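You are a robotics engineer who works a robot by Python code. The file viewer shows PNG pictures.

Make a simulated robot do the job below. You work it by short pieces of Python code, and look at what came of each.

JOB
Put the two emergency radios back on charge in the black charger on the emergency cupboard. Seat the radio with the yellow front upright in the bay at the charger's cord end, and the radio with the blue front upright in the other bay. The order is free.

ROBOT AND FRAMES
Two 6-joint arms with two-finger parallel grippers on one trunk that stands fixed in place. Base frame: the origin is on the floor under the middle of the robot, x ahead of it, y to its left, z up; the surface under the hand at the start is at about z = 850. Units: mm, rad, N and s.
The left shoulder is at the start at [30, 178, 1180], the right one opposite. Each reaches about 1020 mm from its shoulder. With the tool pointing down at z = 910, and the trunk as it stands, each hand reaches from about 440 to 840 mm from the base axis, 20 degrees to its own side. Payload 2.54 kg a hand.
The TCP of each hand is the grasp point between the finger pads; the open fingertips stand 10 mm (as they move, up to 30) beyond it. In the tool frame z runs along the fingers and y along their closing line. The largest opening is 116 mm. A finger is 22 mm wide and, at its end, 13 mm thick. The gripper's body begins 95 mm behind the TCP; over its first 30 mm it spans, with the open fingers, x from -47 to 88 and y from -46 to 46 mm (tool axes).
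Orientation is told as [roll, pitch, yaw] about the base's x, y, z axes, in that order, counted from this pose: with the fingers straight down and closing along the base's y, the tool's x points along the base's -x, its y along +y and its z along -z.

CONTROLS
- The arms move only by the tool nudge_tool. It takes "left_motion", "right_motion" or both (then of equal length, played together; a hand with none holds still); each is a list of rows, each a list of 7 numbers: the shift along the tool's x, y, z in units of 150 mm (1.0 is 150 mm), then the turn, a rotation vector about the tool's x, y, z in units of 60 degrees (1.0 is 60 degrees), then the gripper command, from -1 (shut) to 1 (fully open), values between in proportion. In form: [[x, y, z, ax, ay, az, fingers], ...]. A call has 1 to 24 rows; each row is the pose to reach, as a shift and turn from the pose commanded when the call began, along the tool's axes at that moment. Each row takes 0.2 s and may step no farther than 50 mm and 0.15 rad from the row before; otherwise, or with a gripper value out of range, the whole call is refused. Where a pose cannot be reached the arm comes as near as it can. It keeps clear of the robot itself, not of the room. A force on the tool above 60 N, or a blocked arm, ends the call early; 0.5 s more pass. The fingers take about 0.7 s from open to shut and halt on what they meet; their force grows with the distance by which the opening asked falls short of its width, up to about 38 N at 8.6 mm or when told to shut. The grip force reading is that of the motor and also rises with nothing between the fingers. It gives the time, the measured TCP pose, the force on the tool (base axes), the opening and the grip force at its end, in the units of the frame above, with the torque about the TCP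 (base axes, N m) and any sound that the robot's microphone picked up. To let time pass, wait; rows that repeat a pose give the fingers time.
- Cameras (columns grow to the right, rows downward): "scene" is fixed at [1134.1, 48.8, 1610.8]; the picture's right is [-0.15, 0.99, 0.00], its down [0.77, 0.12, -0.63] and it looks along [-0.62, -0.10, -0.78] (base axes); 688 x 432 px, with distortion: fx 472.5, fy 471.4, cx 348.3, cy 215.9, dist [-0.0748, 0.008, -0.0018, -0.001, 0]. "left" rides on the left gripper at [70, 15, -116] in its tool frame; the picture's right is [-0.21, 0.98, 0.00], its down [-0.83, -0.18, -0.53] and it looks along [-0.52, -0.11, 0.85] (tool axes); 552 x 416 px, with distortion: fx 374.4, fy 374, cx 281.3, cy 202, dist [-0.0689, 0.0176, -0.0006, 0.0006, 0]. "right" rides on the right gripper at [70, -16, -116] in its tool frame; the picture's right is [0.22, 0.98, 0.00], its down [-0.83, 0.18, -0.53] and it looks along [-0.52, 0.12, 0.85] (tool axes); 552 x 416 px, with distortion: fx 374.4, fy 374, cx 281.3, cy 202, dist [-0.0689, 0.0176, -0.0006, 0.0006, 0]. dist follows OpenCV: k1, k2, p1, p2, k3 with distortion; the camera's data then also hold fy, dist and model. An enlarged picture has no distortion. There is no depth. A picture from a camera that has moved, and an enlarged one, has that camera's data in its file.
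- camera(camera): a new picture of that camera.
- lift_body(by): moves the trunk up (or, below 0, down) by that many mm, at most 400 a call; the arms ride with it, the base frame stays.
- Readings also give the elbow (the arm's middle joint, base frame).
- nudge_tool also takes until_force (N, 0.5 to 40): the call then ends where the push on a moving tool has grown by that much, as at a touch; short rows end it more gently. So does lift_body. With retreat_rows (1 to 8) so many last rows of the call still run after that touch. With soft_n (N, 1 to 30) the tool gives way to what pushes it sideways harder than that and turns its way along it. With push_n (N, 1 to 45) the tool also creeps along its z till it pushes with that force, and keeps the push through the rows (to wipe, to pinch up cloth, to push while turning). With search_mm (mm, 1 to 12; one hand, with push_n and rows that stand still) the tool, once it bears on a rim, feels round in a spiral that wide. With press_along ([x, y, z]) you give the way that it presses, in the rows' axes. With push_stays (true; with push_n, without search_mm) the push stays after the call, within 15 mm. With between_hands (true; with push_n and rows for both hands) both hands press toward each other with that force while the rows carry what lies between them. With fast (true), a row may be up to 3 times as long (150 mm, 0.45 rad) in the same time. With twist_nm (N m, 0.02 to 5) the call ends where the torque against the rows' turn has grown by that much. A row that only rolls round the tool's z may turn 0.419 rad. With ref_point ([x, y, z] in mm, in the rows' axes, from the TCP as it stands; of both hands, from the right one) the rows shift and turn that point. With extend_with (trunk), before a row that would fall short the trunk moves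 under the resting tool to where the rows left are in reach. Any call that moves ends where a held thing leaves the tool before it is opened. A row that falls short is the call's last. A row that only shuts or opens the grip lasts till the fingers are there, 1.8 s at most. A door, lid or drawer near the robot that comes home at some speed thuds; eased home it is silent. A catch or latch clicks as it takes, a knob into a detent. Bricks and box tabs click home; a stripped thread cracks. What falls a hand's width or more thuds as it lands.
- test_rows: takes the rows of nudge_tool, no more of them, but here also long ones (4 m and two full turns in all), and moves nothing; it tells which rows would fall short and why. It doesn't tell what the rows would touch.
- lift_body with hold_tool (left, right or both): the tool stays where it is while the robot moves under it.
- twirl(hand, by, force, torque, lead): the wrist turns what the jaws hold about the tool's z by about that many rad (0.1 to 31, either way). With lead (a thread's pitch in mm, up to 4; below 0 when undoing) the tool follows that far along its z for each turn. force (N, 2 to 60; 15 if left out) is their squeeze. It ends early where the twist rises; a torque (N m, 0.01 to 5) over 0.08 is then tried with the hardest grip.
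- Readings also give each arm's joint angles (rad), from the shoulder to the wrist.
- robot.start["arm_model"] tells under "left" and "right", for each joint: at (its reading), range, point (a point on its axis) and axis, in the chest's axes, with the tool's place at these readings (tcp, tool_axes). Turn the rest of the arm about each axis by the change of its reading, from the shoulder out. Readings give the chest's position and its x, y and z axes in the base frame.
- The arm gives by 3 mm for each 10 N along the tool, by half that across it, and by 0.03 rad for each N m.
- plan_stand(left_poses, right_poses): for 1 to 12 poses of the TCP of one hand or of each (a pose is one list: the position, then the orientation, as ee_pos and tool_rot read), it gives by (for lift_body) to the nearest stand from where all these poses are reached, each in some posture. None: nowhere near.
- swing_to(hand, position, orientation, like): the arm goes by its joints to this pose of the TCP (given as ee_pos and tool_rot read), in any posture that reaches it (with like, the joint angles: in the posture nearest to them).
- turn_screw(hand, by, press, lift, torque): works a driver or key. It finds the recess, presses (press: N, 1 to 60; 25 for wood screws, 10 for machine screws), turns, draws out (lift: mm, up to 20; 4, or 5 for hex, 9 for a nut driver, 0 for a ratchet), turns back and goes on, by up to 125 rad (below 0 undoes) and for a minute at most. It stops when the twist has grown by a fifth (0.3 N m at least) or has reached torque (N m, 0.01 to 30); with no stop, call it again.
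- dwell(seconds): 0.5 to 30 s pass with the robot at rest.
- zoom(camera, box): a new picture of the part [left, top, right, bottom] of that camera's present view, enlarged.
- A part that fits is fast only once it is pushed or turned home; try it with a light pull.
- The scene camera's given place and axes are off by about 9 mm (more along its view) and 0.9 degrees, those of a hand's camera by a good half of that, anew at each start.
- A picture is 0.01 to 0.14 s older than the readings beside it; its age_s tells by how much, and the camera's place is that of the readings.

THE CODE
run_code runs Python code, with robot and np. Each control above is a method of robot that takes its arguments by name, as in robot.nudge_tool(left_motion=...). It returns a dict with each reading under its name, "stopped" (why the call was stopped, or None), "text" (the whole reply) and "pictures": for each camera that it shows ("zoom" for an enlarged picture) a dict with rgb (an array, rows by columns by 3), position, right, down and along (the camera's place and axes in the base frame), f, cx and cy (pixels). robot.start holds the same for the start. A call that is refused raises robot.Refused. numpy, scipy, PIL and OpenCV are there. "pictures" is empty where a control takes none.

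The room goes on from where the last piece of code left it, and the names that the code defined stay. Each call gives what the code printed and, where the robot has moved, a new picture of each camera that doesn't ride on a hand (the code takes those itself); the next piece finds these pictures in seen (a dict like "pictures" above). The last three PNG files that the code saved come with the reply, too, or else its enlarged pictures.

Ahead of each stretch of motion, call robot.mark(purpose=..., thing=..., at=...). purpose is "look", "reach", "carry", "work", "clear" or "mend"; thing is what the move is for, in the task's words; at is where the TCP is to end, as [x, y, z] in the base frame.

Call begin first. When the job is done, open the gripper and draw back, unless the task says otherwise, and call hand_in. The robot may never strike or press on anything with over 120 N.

Request:
begin()

```text
The code runs in /workdir/runs/start0.
time_s: 0.0
left_ee_pos: [583.1, 211.8, 1095.1]
left_tool_rot: [-0.001, 0.002, 0.0]
left_force: [-0.1, -0.1, 0.3]
left_ft_torque: [-0.03, 0.02, -0.03]
left_finger_gap: 115.6
left_finger_force: 0.1
left_joint angles: [0.059, 0.476, 0.0, 2.058, 0.0, 1.569, -0.059]
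left_elbow: [189.4, 187.4, 1492.1]
right_ee_pos: [510.8, -325.6, 1101.0]
right_tool_rot: [0.0, 0.002, 0.001]
right_force: [0.0, -0.5, -0.2]
right_ft_torque: [-0.01, -0.01, 0.0]
right_finger_gap: 116.0
right_finger_force: 0.1
right_joint angles: [0.3, 0.339, 0.0, 2.098, 0.0, 1.569, -0.302]
right_elbow: [142.9, -216.1, 1512.3]
trunk travel left (down, up): [-228.0, 312.0]
chest position: [2.7, -0.8, 1179.2]
chest axes: [[1.0, 0.0004, -0.003], [-0.0004, 1.0, 0.0003], [0.003, -0.0003, 1.0]]
at 0 s; pictures: scene
```

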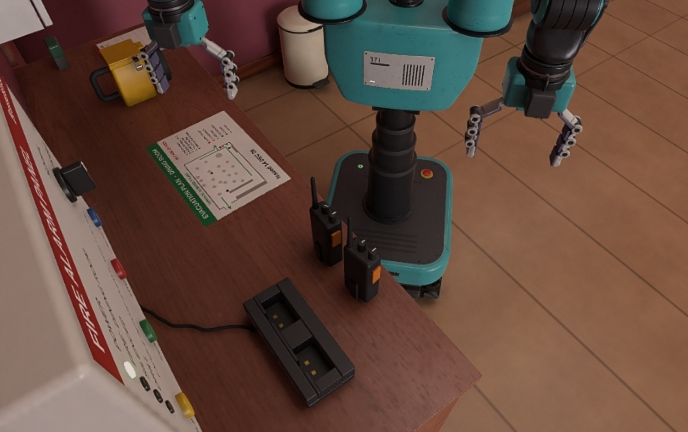

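```python
from PIL import Image
import os
print(robot.start.keys())
print(robot.start['arm_model'])
def save(p,name):
    Image.fromarray(np.asarray(p['rgb']).astype('uint8')).save(name)
r=robot.zoom(camera='scene',box=[280,165,420,315]); z1=r['pictures']['zoom']; save(z1,'z1.png')
print({k:v for k,v in z1.items() if k!='rgb'}, z1['rgb'].shape)
r=robot.zoom(camera='scene',box=[225,265,375,415]); z2=r['pictures']['zoom']; save(z2,'z2.png')
print({k:v for k,v in z2.items() if k!='rgb'}, z2['rgb'].shape)
r=robot.camera(camera='left'); l0=r['pictures']['left']; 
r=robot.camera(camera='right'); r0=r['pictures']['right']
Image.fromarray(np.hstack([l0['rgb'],r0['rgb']])).save('h.png')
print({k:v for k,v in l0.items() if k!='rgb'})
print({k:v for k,v in r0.items() if k!='rgb'})
```

```text
dict_keys(['stopped', 'text', 'time_s', 'left_ee_pos', 'left_tool_rot', 'left_force', 'left_ft_torque', 'left_finger_gap', 'left_finger_force', 'left_joint angles', 'left_elbow', 'right_ee_pos', 'right_tool_rot', 'right_force', 'right_ft_torque', 'right_finger_gap', 'right_finger_force', 'right_joint angles', 'right_elbow', 'trunk travel left (down, up)', 'chest position', 'chest axes', 'pictures', 'arm_model'])
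{'left': {'at': [0.05934, 0.47595, 0.0, 2.05739, 0.00017, 1.5687, -0.05899], 'range': [[-2.25147, 2.25147], [-0.90757, 1.46608], [0.0, 0.0], [0.48869, 2.9147], [-2.86234, 2.86234], [-2.00713, 2.00713], [-3.00197, 3.00197]], 'point': [[27.0, 178.4, -162.4], [26.5, 178.5, 1.3], [74.7, 181.4, 95.8], [187.3, 188.2, 316.1], [475.7, 205.3, 164.3], [575.6, 211.2, 164.6], [575.9, 211.2, 99.6]], 'axis': [[-0.003, 0.0003, 1.0], [0.0, 0.0, 0.0], [0.0, 0.0, 0.0], [0.0, 0.0, 0.0], [-0.9982, -0.0593, -0.0029], [-0.0593, 0.9982, -0.0006], [-0.005, 0.0003, 1.0]], 'slides': [False, False, False, False, False, False, False], 'tcp': [576.8, 211.1, -80.4], 'tool_axes': [[-1.0, -0.0004, -0.005], [-0.0004, 1.0, -0.0003], [0.005, -0.0003, -1.0]]}, 'right': {'at': [0.30107, 0.33842, 0.0, 2.09789, 0.00052, 1.56888, -0.30142], 'range': [[-2.25147, 2.25147], [-0.90757, 1.46608], [0.0, 0.0], [0.48869, 2.9147], [-2.86234, 2.86234], [-2.00713, 2.00713], [-3.00197, 3.00197]], 'point': [[27.0, -177.8, -162.3], [26.5, -177.8, 1.5], [59.8, -188.2, 101.6], [137.6, -212.5, 335.3], [407.5, -296.2, 172.0], [503.0, -325.8, 172.3], [503.4, -325.9, 107.3]], 'axis': [[0.003, -0.0003, -1.0], [0.0, 0.0, 0.0], [0.0, 0.0, 0.0], [0.0, 0.0, 0.0], [0.955, -0.2965, 0.0029], [0.2965, 0.955, 0.0011], [0.005, -0.0004, -1.0]], 'slides': [False, False, False, False, False, False, False], 'tcp': [504.3, -325.9, -72.7], 'tool_axes': [[-1.0, -0.0004, -0.005], [-0.0004, 1.0, -0.0004], [0.005, -0.0004, -1.0]]}}
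{'position': array([1134.1,   48.8, 1610.8]), 'right': array([-0.1514,  0.9885,  0.    ]), 'down': array([ 0.7676,  0.1176, -0.6301]), 'along': array([-0.6228, -0.0954, -0.7765]), 'f': 1354.0, 'cx': 338.9, 'cy': 146.4, 'age_s': 0.025} (433, 688, 3)
{'position': array([1134.1,   48.8, 1610.8]), 'right': array([-0.1514,  0.9885,  0.    ]), 'down': array([ 0.7676,  0.1176, -0.6301]), 'along': array([-0.6228, -0.0954, -0.7765]), 'f': 1325.5, 'cx': 482.1, 'cy': -138.5, 'age_s': 0.025} (433, 688, 3)
{'position': array([ 512.2,  226.6, 1210.1]), 'right': array([ 2.140e-01,  9.769e-01, -9.000e-04]), 'down': array([ 0.8265, -0.1805,  0.5333]), 'along': array([ 0.5208, -0.1149, -0.846 ]), 'f': 374.4, 'cx': 281.3, 'cy': 202.0, 'fy': 374.0, 'dist': array([-0.0689,  0.0176, -0.0006,  0.0006,  0.    ]), 'model': 'radial', 'age_s': 0.029}
{'position': array([ 440. , -342.8, 1217.9]), 'right': array([-0.2172,  0.9761,  0.002 ]), 'down': array([0.8253, 0.1825, 0.5345]), 'along': array([ 0.5214,  0.1176, -0.8452]), 'f': 374.4, 'cx': 281.3, 'cy': 202.0, 'fy': 374.0, 'dist': array([-0.0689,  0.0176, -0.0006,  0.0006,  0.    ]), 'model': 'radial', 'age_s': 0.046}
at 0 s; pictures: z1.png, z2.png, h.png
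```

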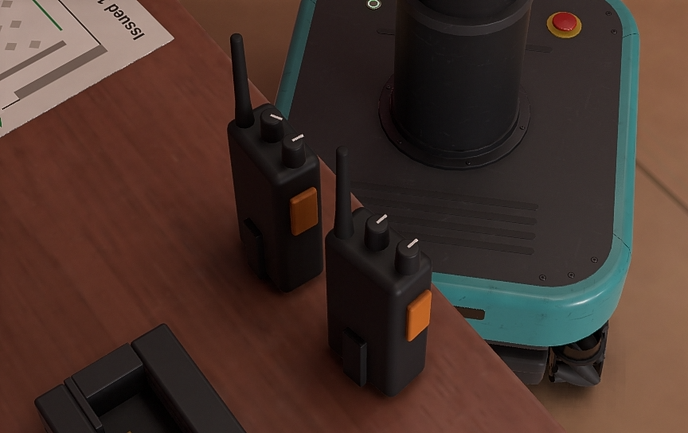

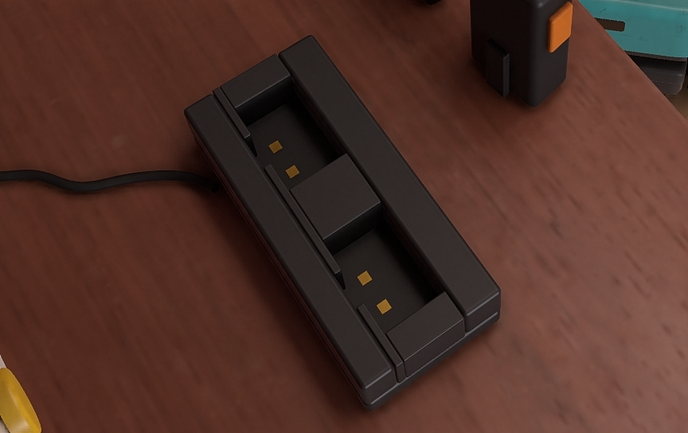

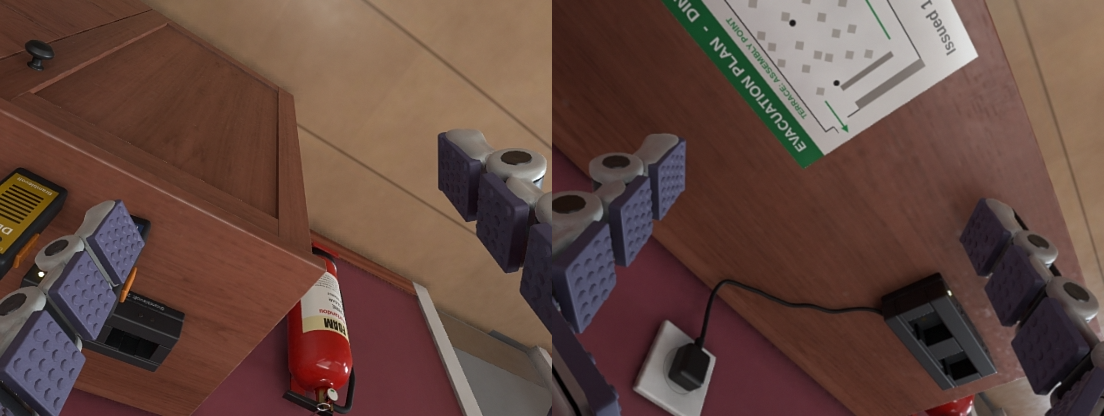

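```python
def Z(cam,box,name=None):
    p=robot.zoom(camera=cam,box=box)['pictures']['zoom']
    if name: save(p,name)
    print(name,{k:(np.round(v,4).tolist() if not isinstance(v,str) else v) for k,v in p.items() if k!='rgb'}, p['rgb'].shape)
    return p
zl1=Z('left',[0,150,220,390],'a.png')
zr1=Z('right',[310,260,470,400],'b.png')
zs0=Z('scene',[0,0,688,432],'c.png')
```

```text
a.png {'position': [512.2, 226.6, 1210.1], 'right': [0.214, 0.9769, -0.0009], 'down': [0.8265, -0.1805, 0.5333], 'along': [0.5208, -0.1149, -0.846], 'f': 619.3, 'cx': 500.0, 'cy': 89.1, 'age_s': 0.029} (417, 552, 3)
b.png {'position': [440.0, -342.8, 1217.9], 'right': [-0.2172, 0.9761, 0.002], 'down': [0.8253, 0.1825, 0.5345], 'along': [0.5214, 0.1176, -0.8452], 'f': 1062.4, 'cx': -41.7, 'cy': -165.2, 'age_s': 0.046} (417, 552, 3)
c.png {'position': [1134.1, 48.8, 1610.8], 'right': [-0.1514, 0.9885, 0.0], 'down': [0.7676, 0.1176, -0.6301], 'along': [-0.6228, -0.0954, -0.7765], 'f': 444.8, 'cx': 347.5, 'cy': 215.2, 'age_s': 0.025} (433, 688, 3)
at 0 s; pictures: a.png, b.png, c.png
```

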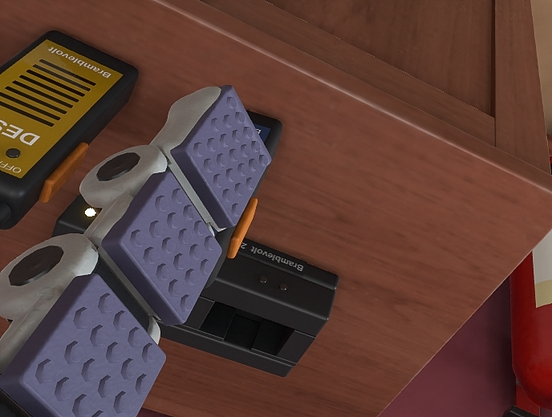

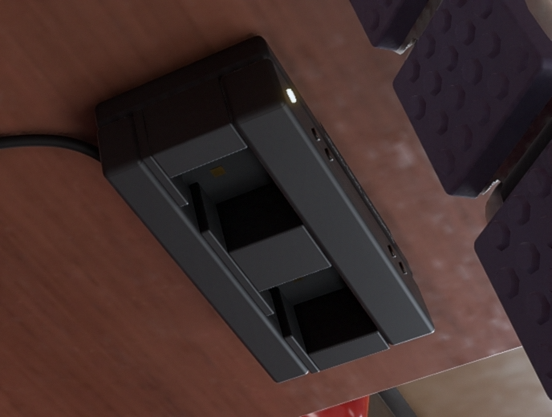

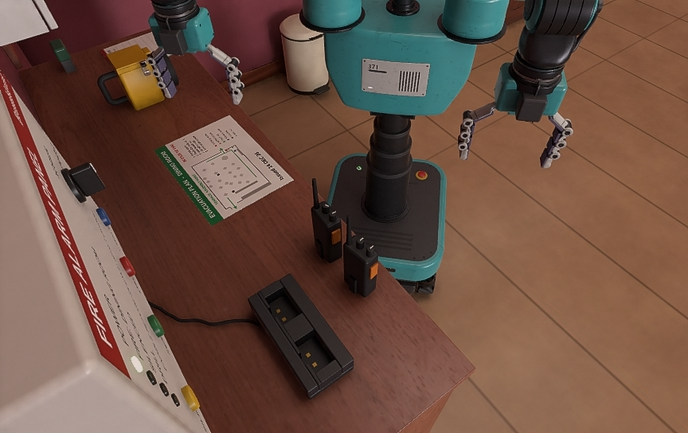

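```python
def up(p,name,s=2):
    im=Image.fromarray(np.asarray(p['rgb']).astype('uint8'))
    a=np.asarray(im).astype(float)/255
    a=a**0.6
    Image.fromarray((a*255).astype('uint8')).resize((im.width*s,im.height*s),Image.LANCZOS).save(name)
sA=Z('scene',[235,272,350,344]); up(sA,'a.png')
sB=Z('scene',[255,340,370,412]); up(sB,'b.png')
sC=Z('scene',[280,170,400,305]); up(sC,'c.png')
```

```text
None {'position': [1134.1, 48.8, 1610.8], 'right': [-0.1514, 0.9885, 0.0], 'down': [0.7676, 0.1176, -0.6301], 'along': [-0.6228, -0.0954, -0.7765], 'f': 2783.5, 'cx': 675.9, 'cy': -332.1, 'age_s': 0.025} (433, 688, 3)
None {'position': [1134.1, 48.8, 1610.8], 'right': [-0.1514, 0.9885, 0.0], 'down': [0.7676, 0.1176, -0.6301], 'along': [-0.6228, -0.0954, -0.7765], 'f': 2732.7, 'cx': 554.0, 'cy': -724.6, 'age_s': 0.025} (433, 688, 3)
None {'position': [1134.1, 48.8, 1610.8], 'right': [-0.1514, 0.9885, 0.0], 'down': [0.7676, 0.1176, -0.6301], 'along': [-0.6228, -0.0954, -0.7765], 'f': 1506.5, 'cx': 370.3, 'cy': 146.8, 'age_s': 0.025} (433, 688, 3)
at 0 s; pictures: a.png, b.png, c.png
```

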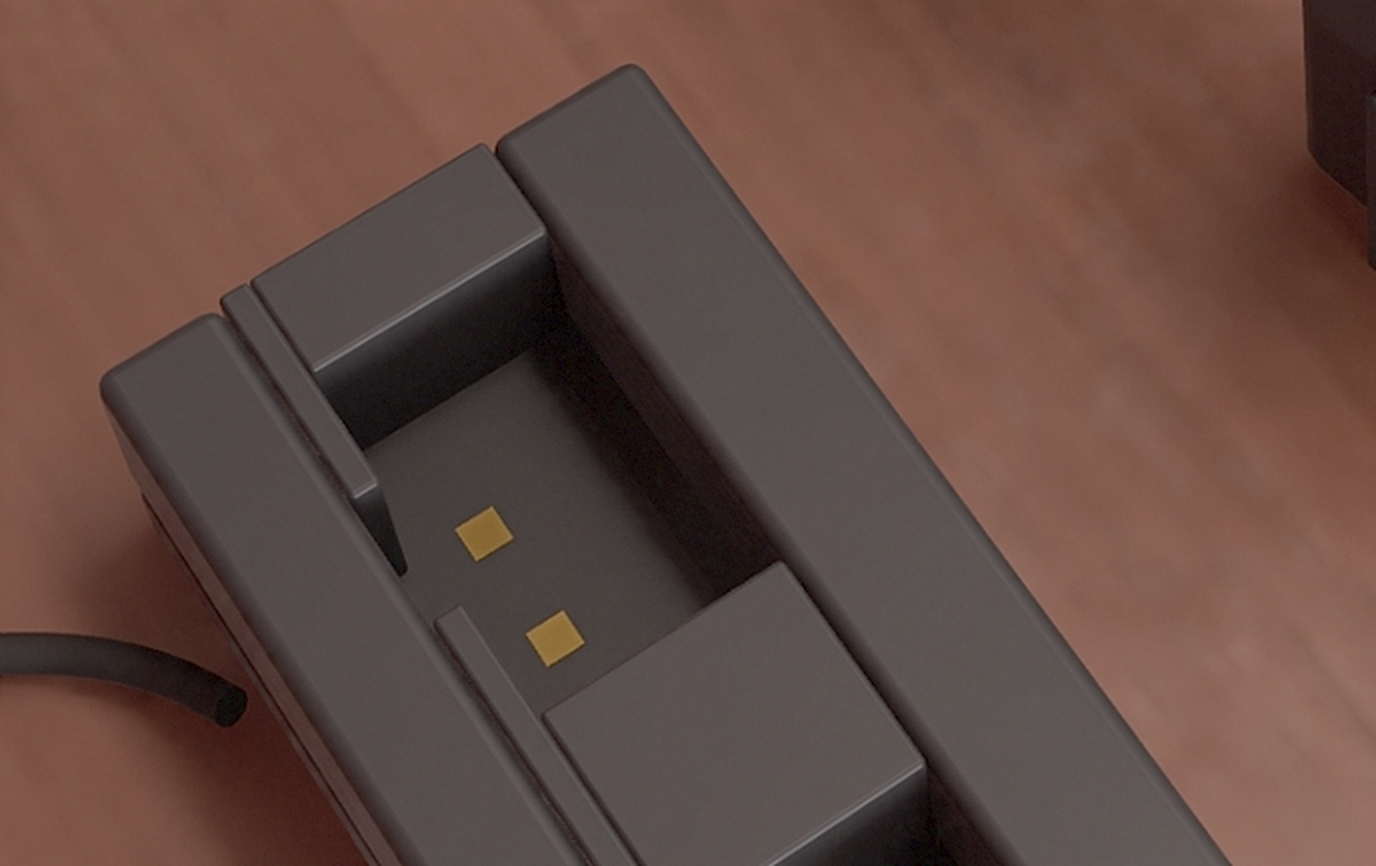

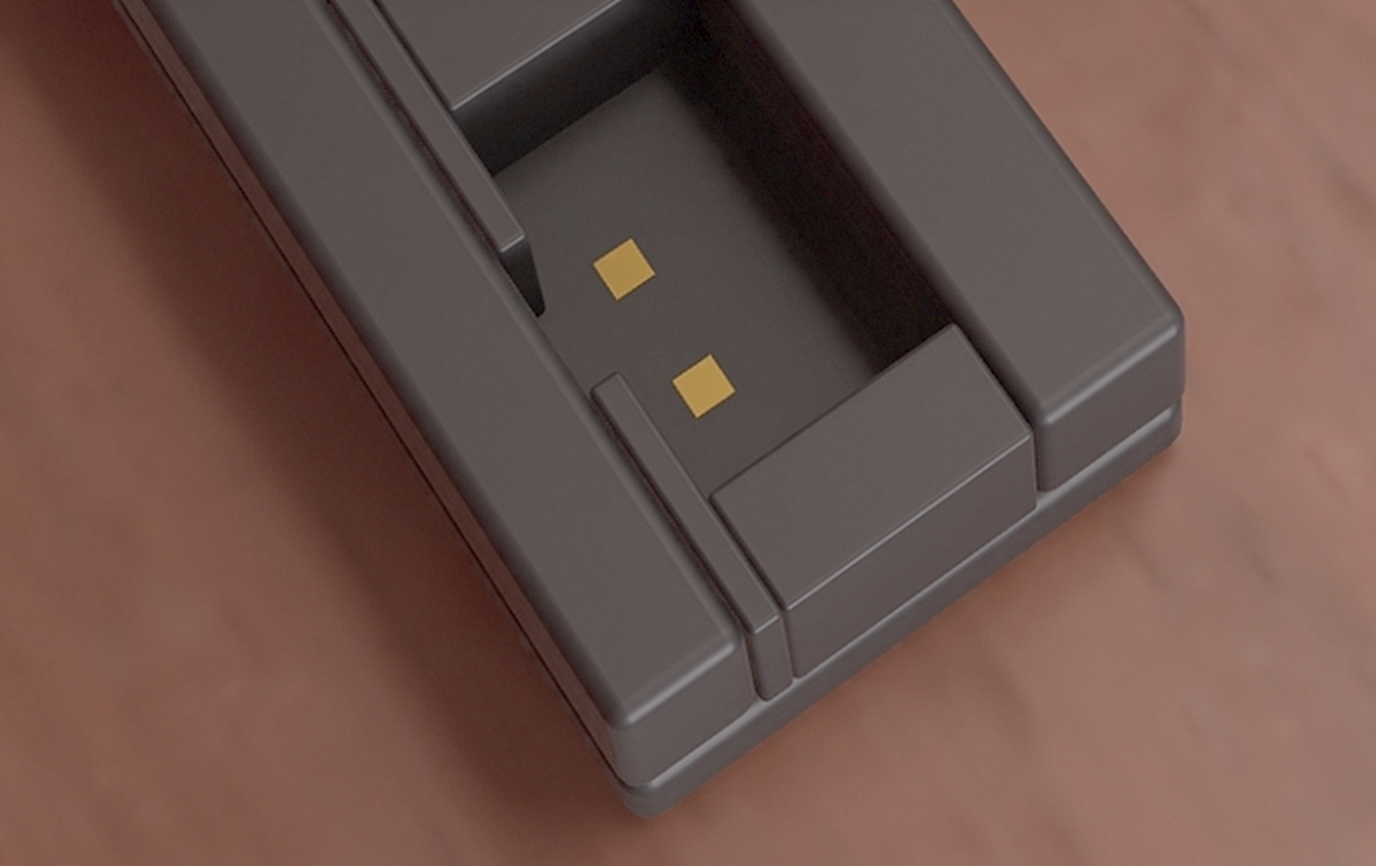

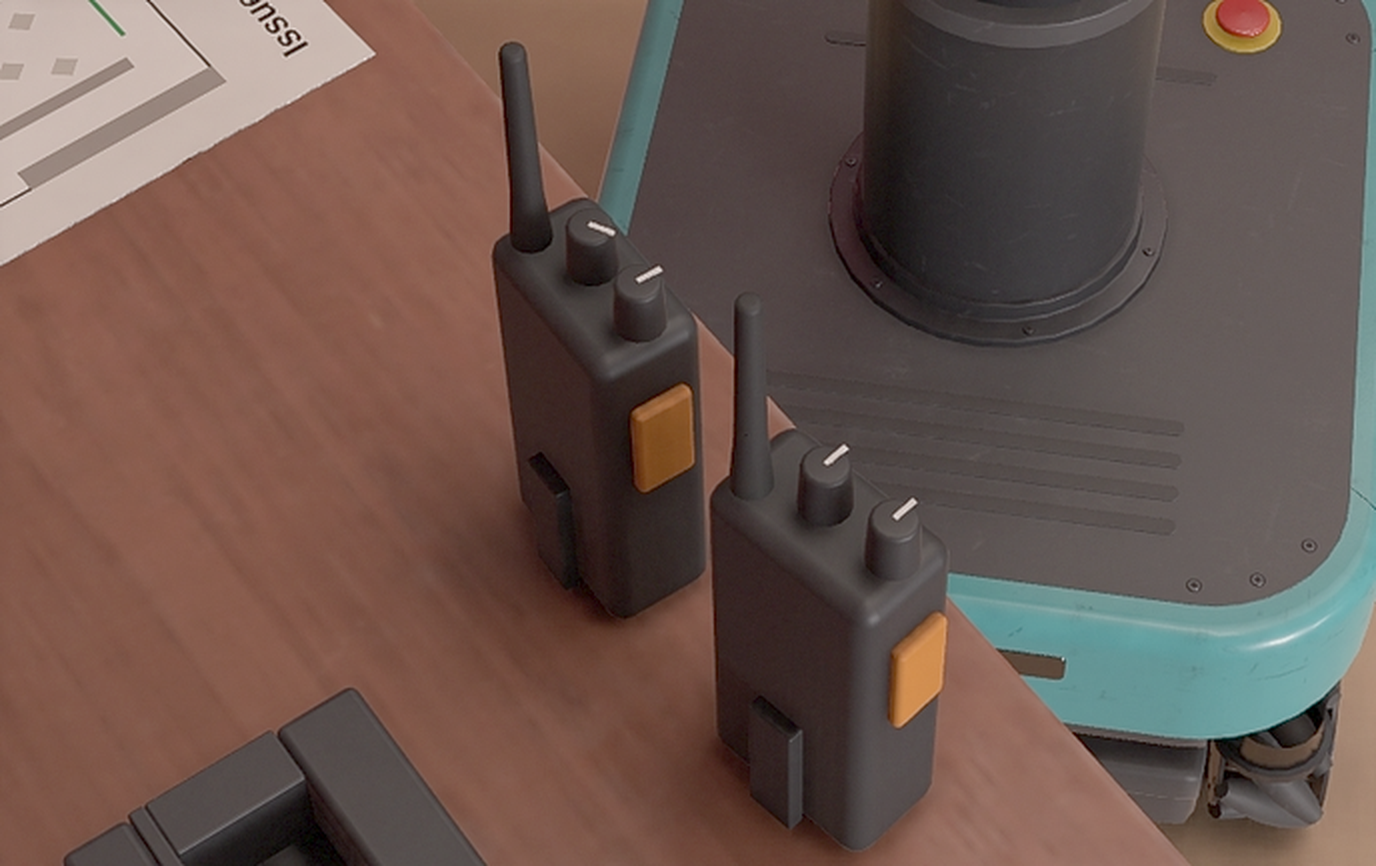

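```python
lA=Z('left',[0,160,160,310]); up(lA,'a.png')
lB=Z('left',[70,280,200,380]); up(lB,'b.png')
rA=Z('right',[320,265,460,395]); up(rA,'c.png')
```

```text
None {'position': [512.2, 226.6, 1210.1], 'right': [0.214, 0.9769, -0.0009], 'down': [0.8265, -0.1805, 0.5333], 'along': [0.5208, -0.1149, -0.846], 'f': 998.6, 'cx': 806.2, 'cy': 115.9, 'age_s': 0.029} (417, 552, 3)
None {'position': [512.2, 226.6, 1210.1], 'right': [0.214, 0.9769, -0.0009], 'down': [0.8265, -0.1805, 0.5333], 'along': [0.5208, -0.1149, -0.846], 'f': 1470.3, 'cx': 867.2, 'cy': -308.9, 'age_s': 0.029} (417, 552, 3)
None {'position': [440.0, -342.8, 1217.9], 'right': [-0.2172, 0.9761, 0.002], 'down': [0.8253, 0.1825, 0.5345], 'along': [0.5214, 0.1176, -0.8452], 'f': 1146.0, 'cx': -65.6, 'cy': -193.8, 'age_s': 0.046} (417, 552, 3)
at 0 s; pictures: a.png, b.png, c.png
```

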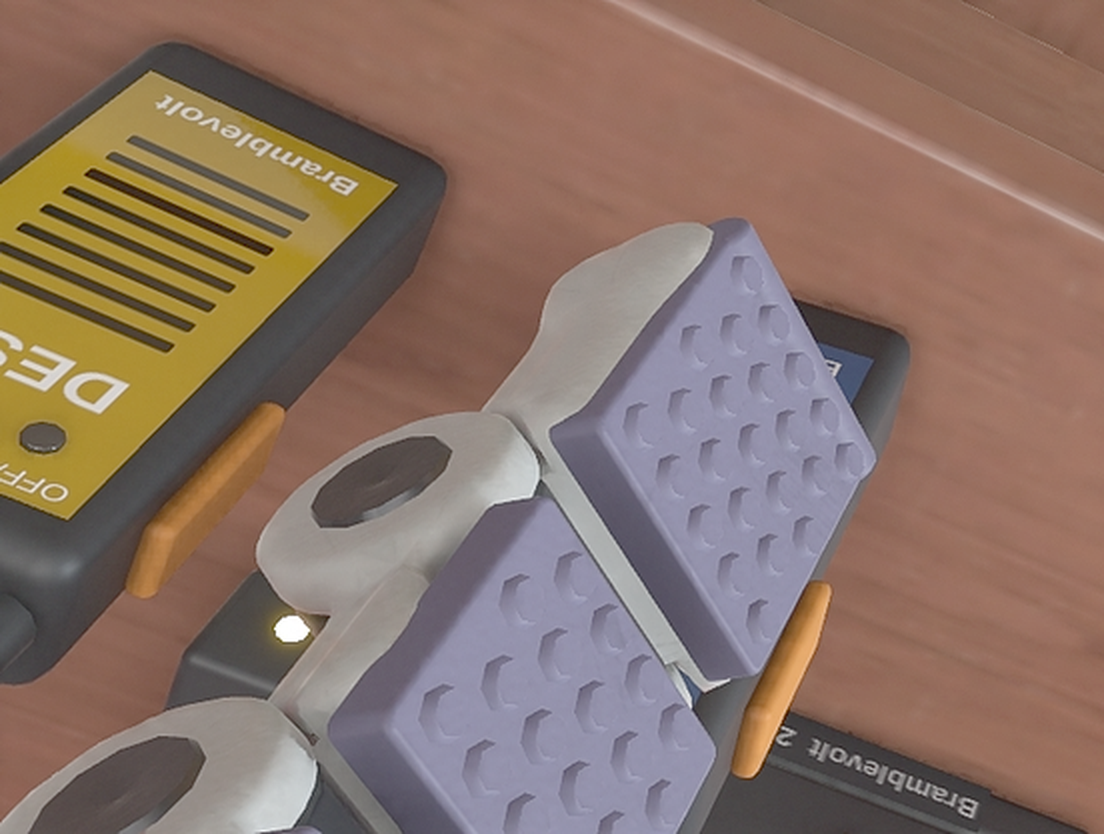

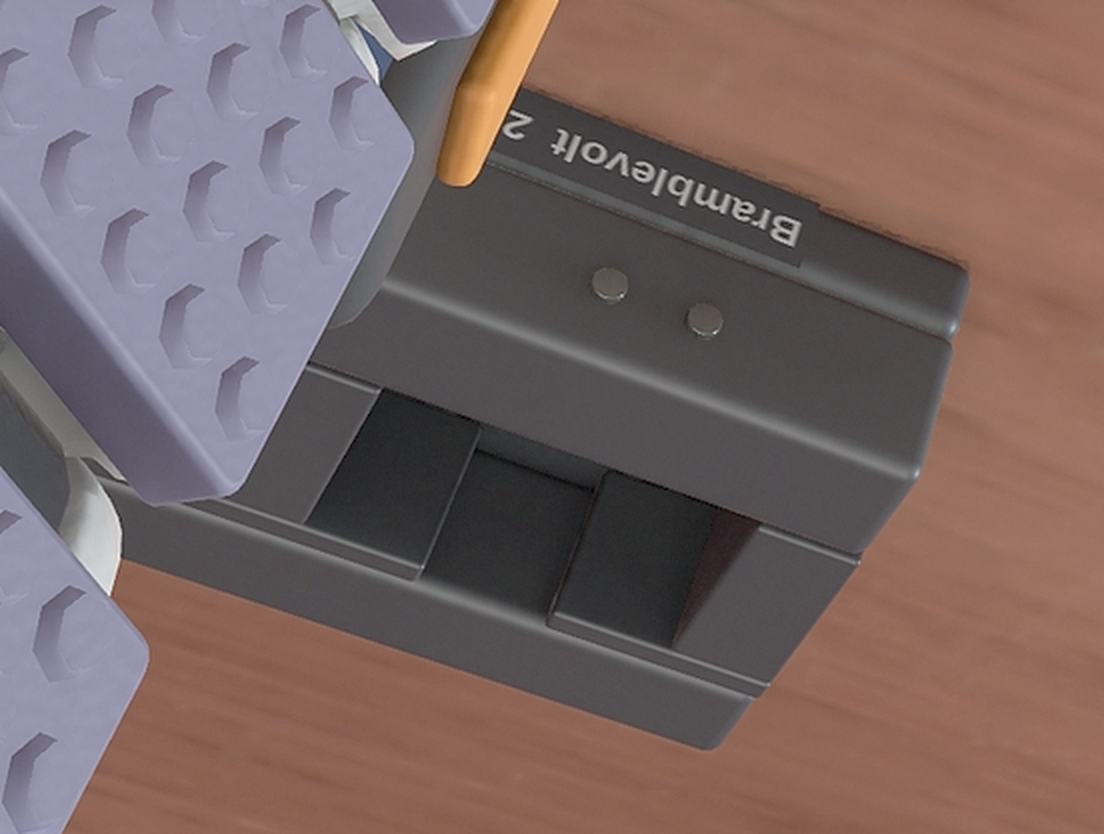

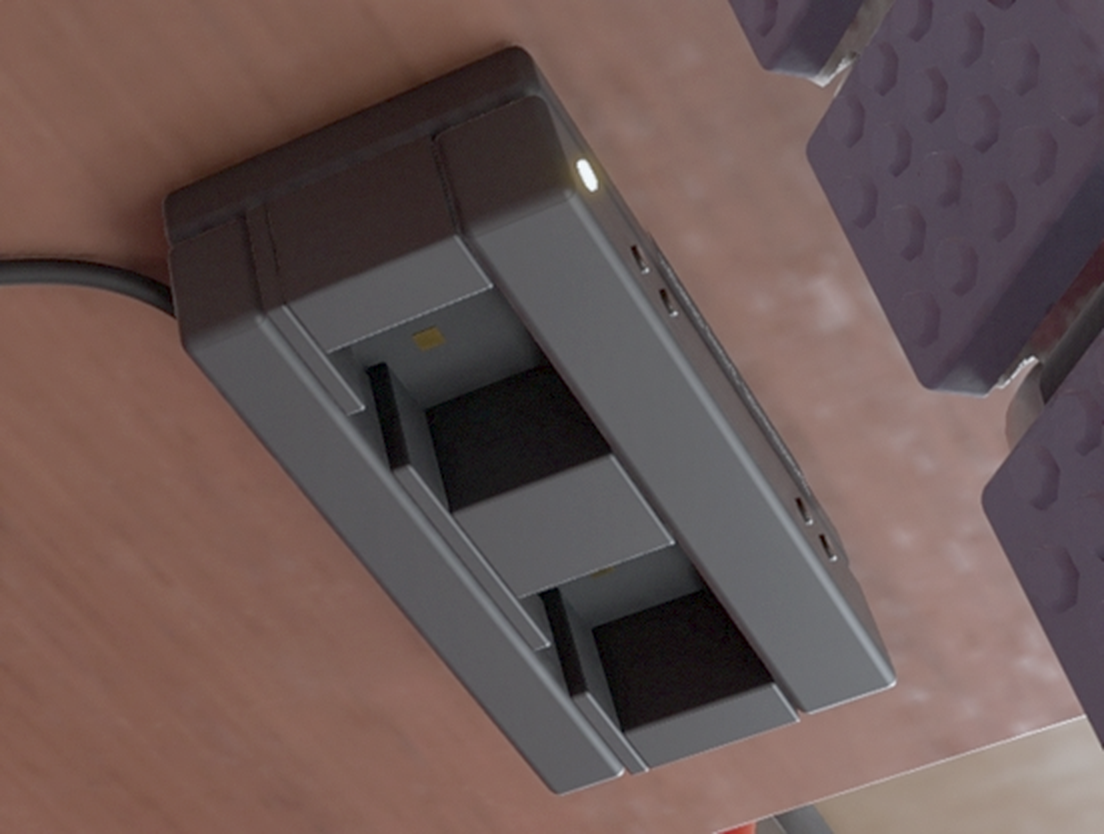

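```python
from scipy.spatial.transform import Rotation as Rot
from scipy.optimize import least_squares
np.set_printoptions(precision=2,suppress=True,linewidth=150)
def ray(p,uv,s=2):
    u=(uv[0]+0.5)/s-0.5; v=(uv[1]+0.5)/s-0.5
    d=np.array(p['right'])*(u-p['cx'])/p['f']+np.array(p['down'])*(v-p['cy'])/p['f']+np.array(p['along'])
    return np.array(p['position'],float),d/np.linalg.norm(d)
def atz(p,uv,z,s=2):
    o,d=ray(p,uv,s); return o+d*(z-o[2])/d[2]
def tri(obs,s=2):
    A=np.zeros((3,3));b=np.zeros(3);rs=[ray(p,uv,s) for p,uv in obs]
    for o,d in rs:
        M=np.eye(3)-np.outer(d,d);A+=M;b+=M@o
    x=np.linalg.solve(A,b)
    return x,[float(np.linalg.norm(np.cross(x-o,d))) for o,d in rs]
OB={
'A1':[(sA,(252,283)),(rA,(287,303))],
'A2':[(sA,(487,144)),(rA,(459,236))],
'A3':[(sA,(546,231)),(rA,(492,287))],
'A4':[(sA,(314,371)),(rA,(331,352))],
'M1':[(sA,(544,713)),(rA,(451,514))],
'M2':[(sA,(781,561)),(rA,(611,455))],
'M3':[(sA,(925,765)),(rA,(674,543)),(lB,(381,391))],
'M4':[(sB,(452,108)),(rA,(519,598)),(lB,(305,523))],
'B1':[(sB,(711,495)),(rA,(624,733)),(lB,(674,646))],
'B2':[(sB,(952,323)),(rA,(772,684)),(lB,(760,526))],
'B3':[(sB,(1032,432)),(rA,(798,720)),(lB,(860,563))],
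'B4':[(sB,(787,609)),(rA,(650,768)),(lB,(769,686))],
'S1':[(sA,(376,485)),(rA,(363,409))],
'S2':[(sA,(460,606)),(rA,(409,465))],
'S3':[(sB,(524,238)),(rA,(549,645)),(lB,(424,567))],
'S4':[(sB,(616,372)),(rA,(586,692)),(lB,(556,612))],
}
for k,o in OB.items():
    x,e=tri(o); print(k,x,np.round(e,1), tri(o[1:])[0] if len(o)==3 else '', tri([o[0],o[2]])[0] if len(o)==3 else '')
print('radio bottoms')
for uv in [(620,618),(705,575),(855,852),(933,792),(718,745)]:
    print(atz(sC,uv,850))
for uv in [(165,38),(447,170),(908,335)]:
    print(atz(lA,uv,850))
```

```text
A1 [ 769.05 -175.16  905.7 ] [8.8 8.8]  
A2 [ 743.01 -147.79  906.35] [9.6 9.6]  
A3 [ 755.69 -135.95  905.94] [9.7 9.7]  
A4 [ 781.31 -162.21  905.63] [8.4 8.4]  
M1 [ 826.95 -118.38  903.97] [9.2 9.2]  
M2 [800.96 -91.53 904.28] [9.8 9.8]  
M3 [831.   -63.37 904.88] [10.1 10.7  5.6] [842.75 -68.03 896.67] [827.29 -54.8  914.06]
M4 [857.18 -90.01 904.99] [ 9.5 10.3  6.3] [869.57 -94.62 896.95] [853.8  -81.31 914.04]
B1 [902.25 -45.55 903.66] [ 9.3 10.4  5.7] [915.54 -49.41 895.68] [898.05 -37.86 912.15]
B2 [875.95 -19.03 903.93] [10.  11.   5.3] [889.04 -22.82 895.46] [871.39 -11.38 912.7 ]
B3 [888.44  -6.53 903.73] [10.1 11.1  5.2] [901.82 -10.17 895.25] [883.71   0.92 912.57]
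B4 [915.01 -33.42 903.83] [ 9.5 10.7  5.8] [928.59 -37.23 895.88] [910.7  -25.82 912.77]
S1 [ 797.21 -149.36  904.97] [8.8 8.8]  
S2 [ 813.13 -133.34  904.22] [8.9 8.9]  
S3 [872.79 -76.64 904.35] [ 9.3 10.2  5.9] [885.18 -81.   896.55] [869.18 -68.4  913.05]
S4 [888.63 -60.83 904.02] [ 9.4 10.4  6. ] [901.76 -64.9  895.95] [884.72 -52.78 912.83]
radio bottoms
[652.7  -61.58 850.  ]
[633.65 -38.9  850.  ]
[719.79  17.92 850.  ]
[697.3   37.56 850.  ]
[691.35 -25.79 850.  ]
[626.68 -96.71 850.  ]
[666.79 -57.25 850.  ]
[726.86  20.21 850.  ]
at 0 s; pictures: none, as the robot has not moved
```

```python
sY=Z('scene',[290,172,370,272]); up(sY,'a.png')
sU=Z('scene',[325,210,405,308]); up(sU,'b.png')
sP=Z('scene',[140,105,300,230]); up(sP,'c.png')
```

```text
None {'position': [1134.1, 48.8, 1610.8], 'right': [-0.1514, 0.9885, 0.0], 'down': [0.7676, 0.1176, -0.6301], 'along': [-0.6228, -0.0954, -0.7765], 'f': 2037.3, 'cx': 423.0, 'cy': 189.7, 'age_s': 0.025} (433, 688, 3)
None {'position': [1134.1, 48.8, 1610.8], 'right': [-0.1514, 0.9885, 0.0], 'down': [0.7676, 0.1176, -0.6301], 'along': [-0.6228, -0.0954, -0.7765], 'f': 2074.4, 'cx': 269.9, 'cy': 25.8, 'age_s': 0.025} (433, 688, 3)
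None {'position': [1134.1, 48.8, 1610.8], 'right': [-0.1514, 0.9885, 0.0], 'down': [0.7676, 0.1176, -0.6301], 'along': [-0.6228, -0.0954, -0.7765], 'f': 1606.6, 'cx': 786.1, 'cy': 383.6, 'age_s': 0.025} (433, 688, 3)
at 0 s; pictures: a.png, b.png, c.png
```

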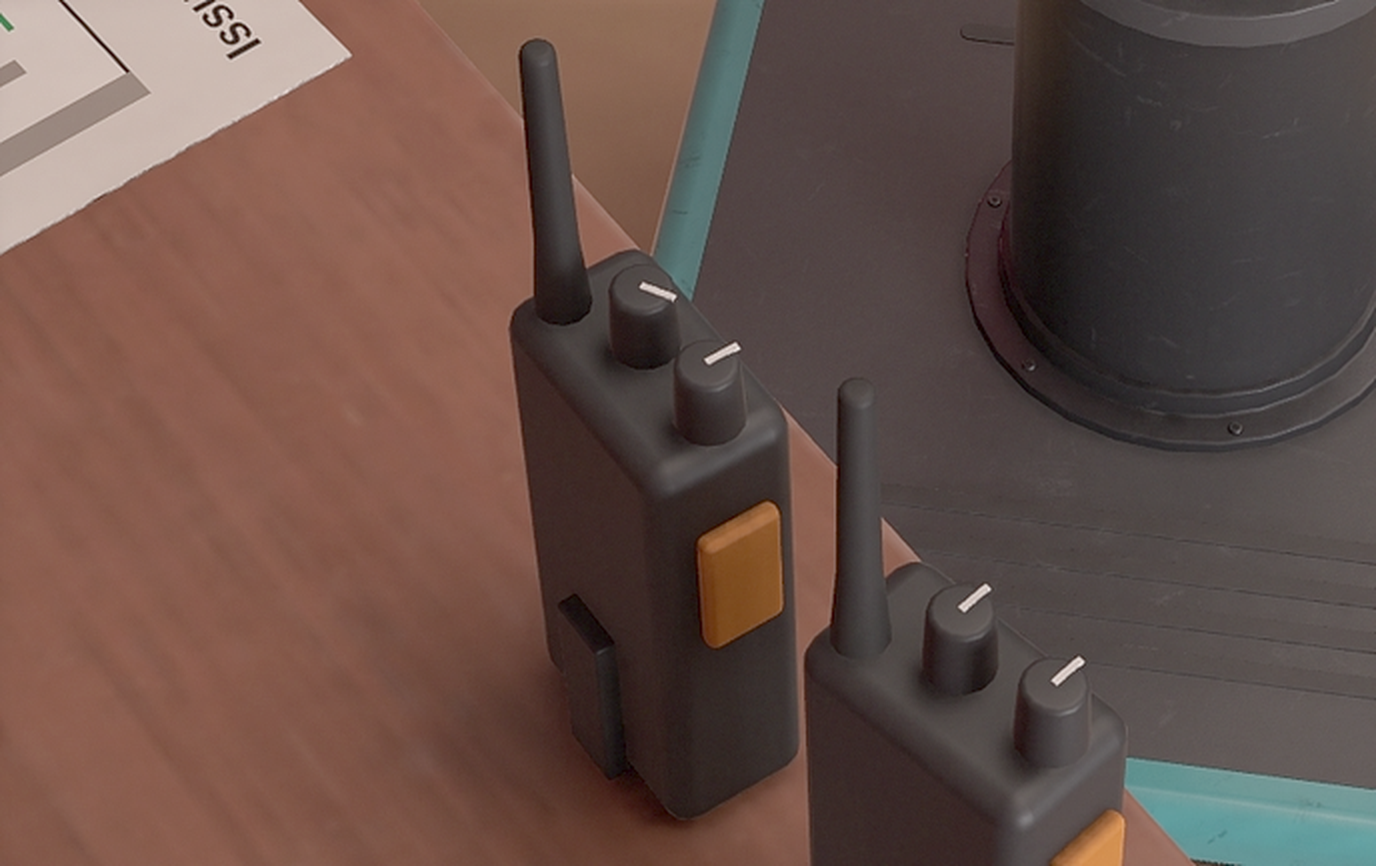

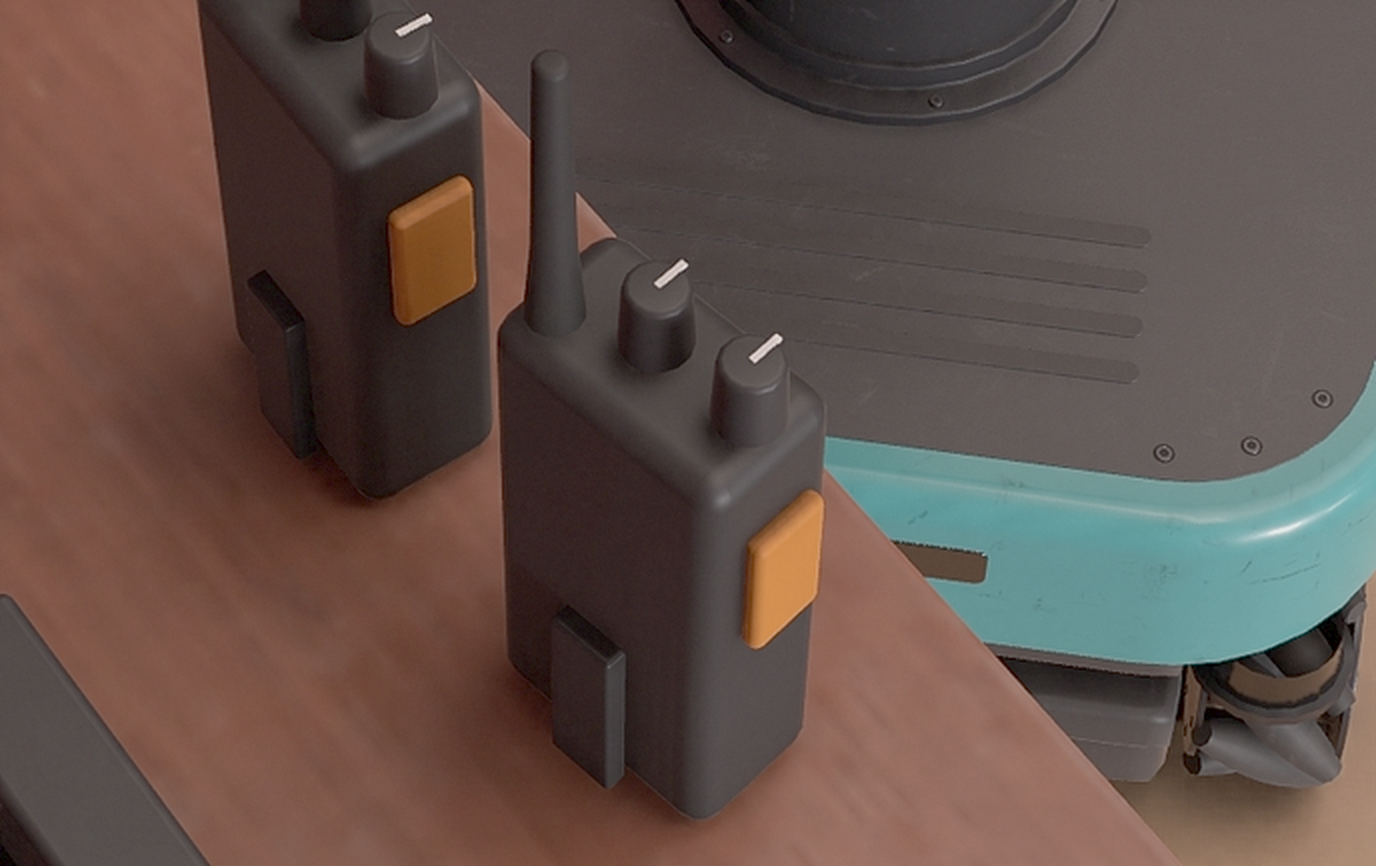

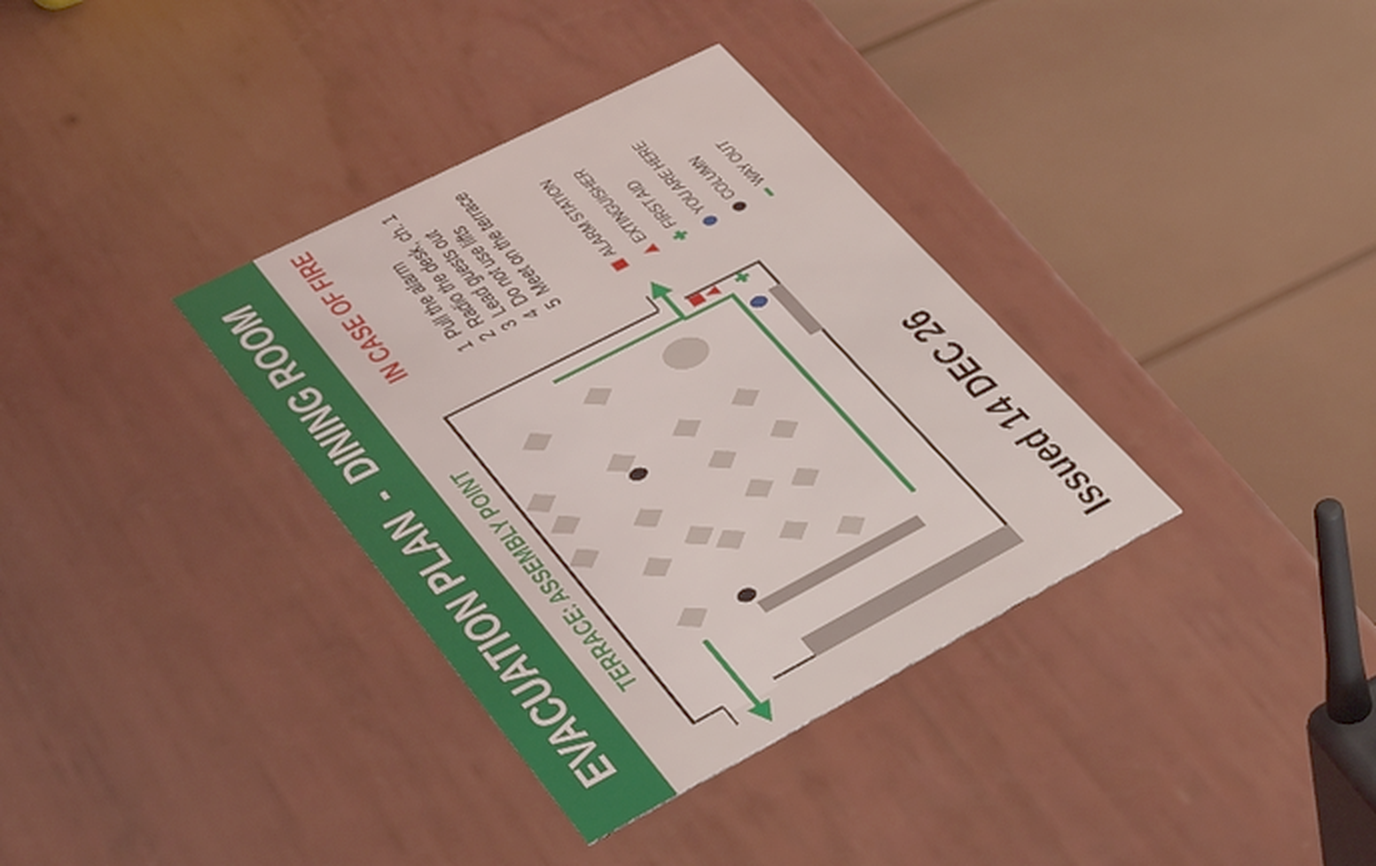

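```python
rP=Z('right',[150,0,440,190]); up(rP,'a.png')
rF1=Z('right',[0,115,160,275]); up(rF1,'b.png')
rF2=Z('right',[392,185,552,345]); up(rF2,'c.png')
```

```text
None {'position': [440.0, -342.8, 1217.9], 'right': [-0.2172, 0.9761, 0.002], 'down': [0.8253, 0.1825, 0.5345], 'along': [0.5214, 0.1176, -0.8452], 'f': 692.9, 'cx': 249.7, 'cy': 412.2, 'age_s': 0.046} (417, 552, 3)
None {'position': [440.0, -342.8, 1217.9], 'right': [-0.2172, 0.9761, 0.002], 'down': [0.8253, 0.1825, 0.5345], 'along': [0.5214, 0.1176, -0.8452], 'f': 937.5, 'cx': 756.9, 'cy': 226.3, 'age_s': 0.046} (417, 552, 3)
None {'position': [440.0, -342.8, 1217.9], 'right': [-0.2172, 0.9761, 0.002], 'down': [0.8253, 0.1825, 0.5345], 'along': [0.5214, 0.1176, -0.8452], 'f': 936.6, 'cx': -204.3, 'cy': 43.6, 'age_s': 0.046} (417, 552, 3)
at 0 s; pictures: a.png, b.png, c.png
```

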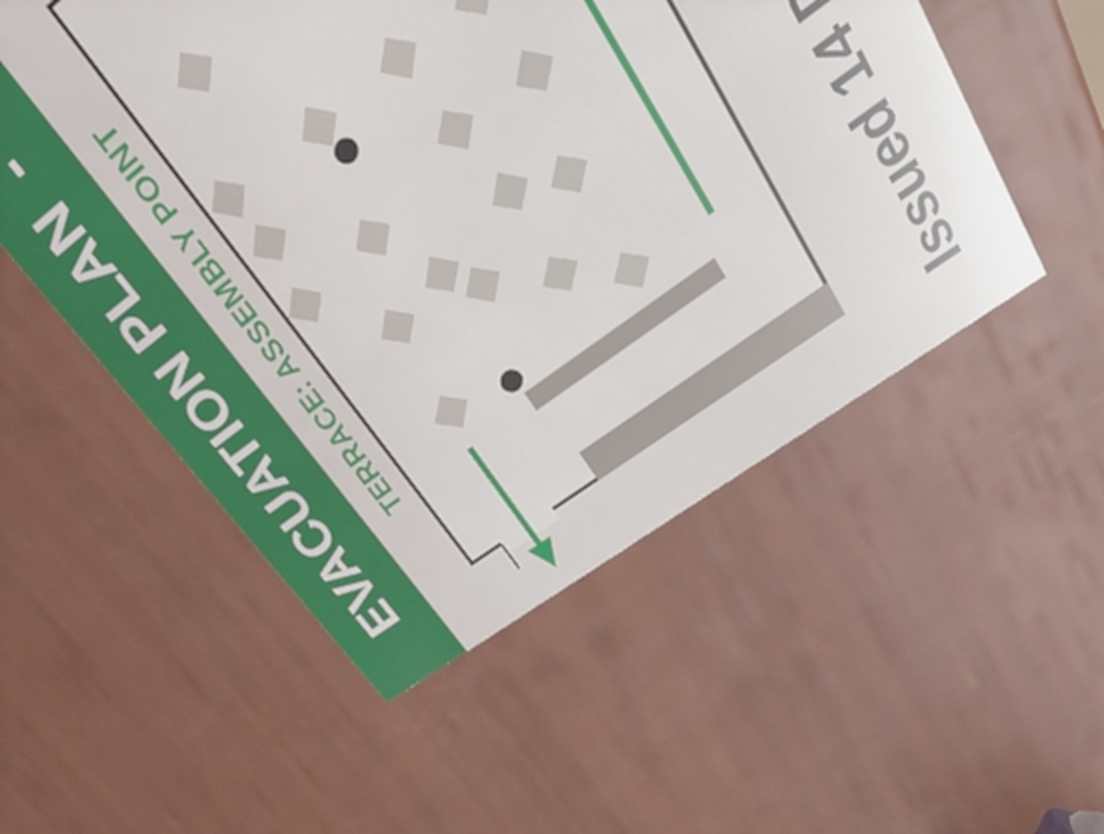

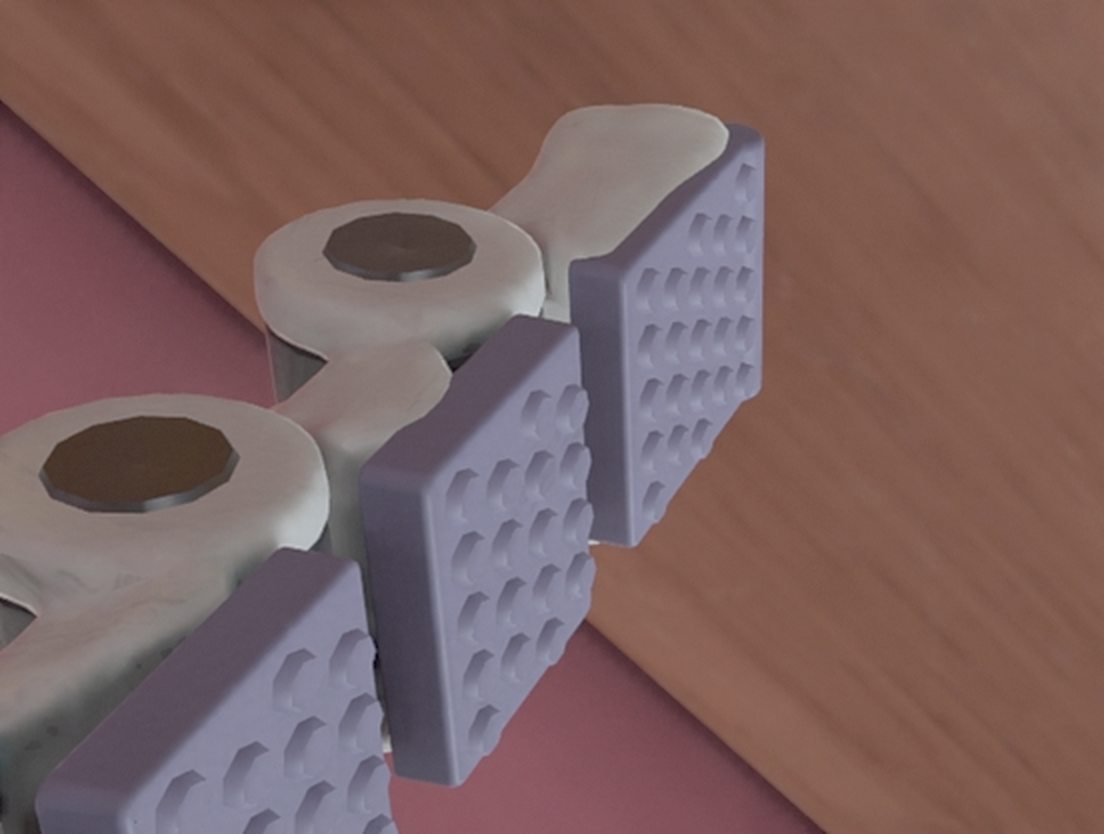

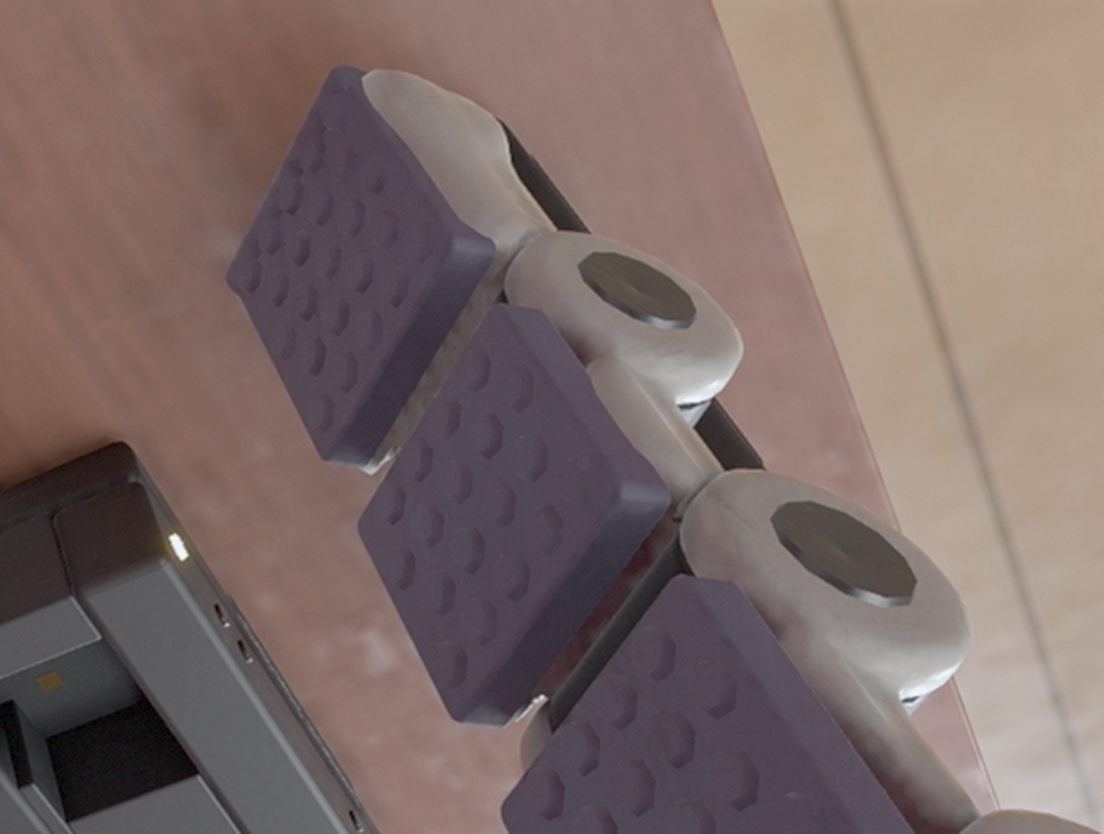

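```python
sGR=Z('scene',[125,10,255,110]); up(sGR,'a.png')
sGL=Z('scene',[455,75,595,175]); up(sGL,'b.png')
sT=Z('scene',[420,335,535,407]); lT=Z('left',[280,235,372,305])
Image.fromarray(np.hstack([sT['rgb'][:417],lT['rgb']])).save('c.png')
```

```text
None {'position': [1134.1, 48.8, 1610.8], 'right': [-0.1514, 0.9885, 0.0], 'down': [0.7676, 0.1176, -0.6301], 'along': [-0.6228, -0.0954, -0.7765], 'f': 1941.5, 'cx': 1008.4, 'cy': 871.2, 'age_s': 0.025} (433, 688, 3)
None {'position': [1134.1, 48.8, 1610.8], 'right': [-0.1514, 0.9885, 0.0], 'down': [0.7676, 0.1176, -0.6301], 'along': [-0.6228, -0.0954, -0.7765], 'f': 1973.5, 'cx': -410.2, 'cy': 604.8, 'age_s': 0.025} (433, 688, 3)
None {'position': [1134.1, 48.8, 1610.8], 'right': [-0.1514, 0.9885, 0.0], 'down': [0.7676, 0.1176, -0.6301], 'along': [-0.6228, -0.0954, -0.7765], 'f': 2668.7, 'cx': -402.5, 'cy': -680.1, 'age_s': 0.025} (433, 688, 3)
None {'position': [512.2, 226.6, 1210.1], 'right': [0.214, 0.9769, -0.0009], 'down': [0.8265, -0.1805, 0.5333], 'along': [0.5208, -0.1149, -0.846], 'f': 2199.9, 'cx': 11.1, 'cy': -194.3, 'age_s': 0.029} (417, 552, 3)
at 0 s; pictures: a.png, b.png, c.png
```

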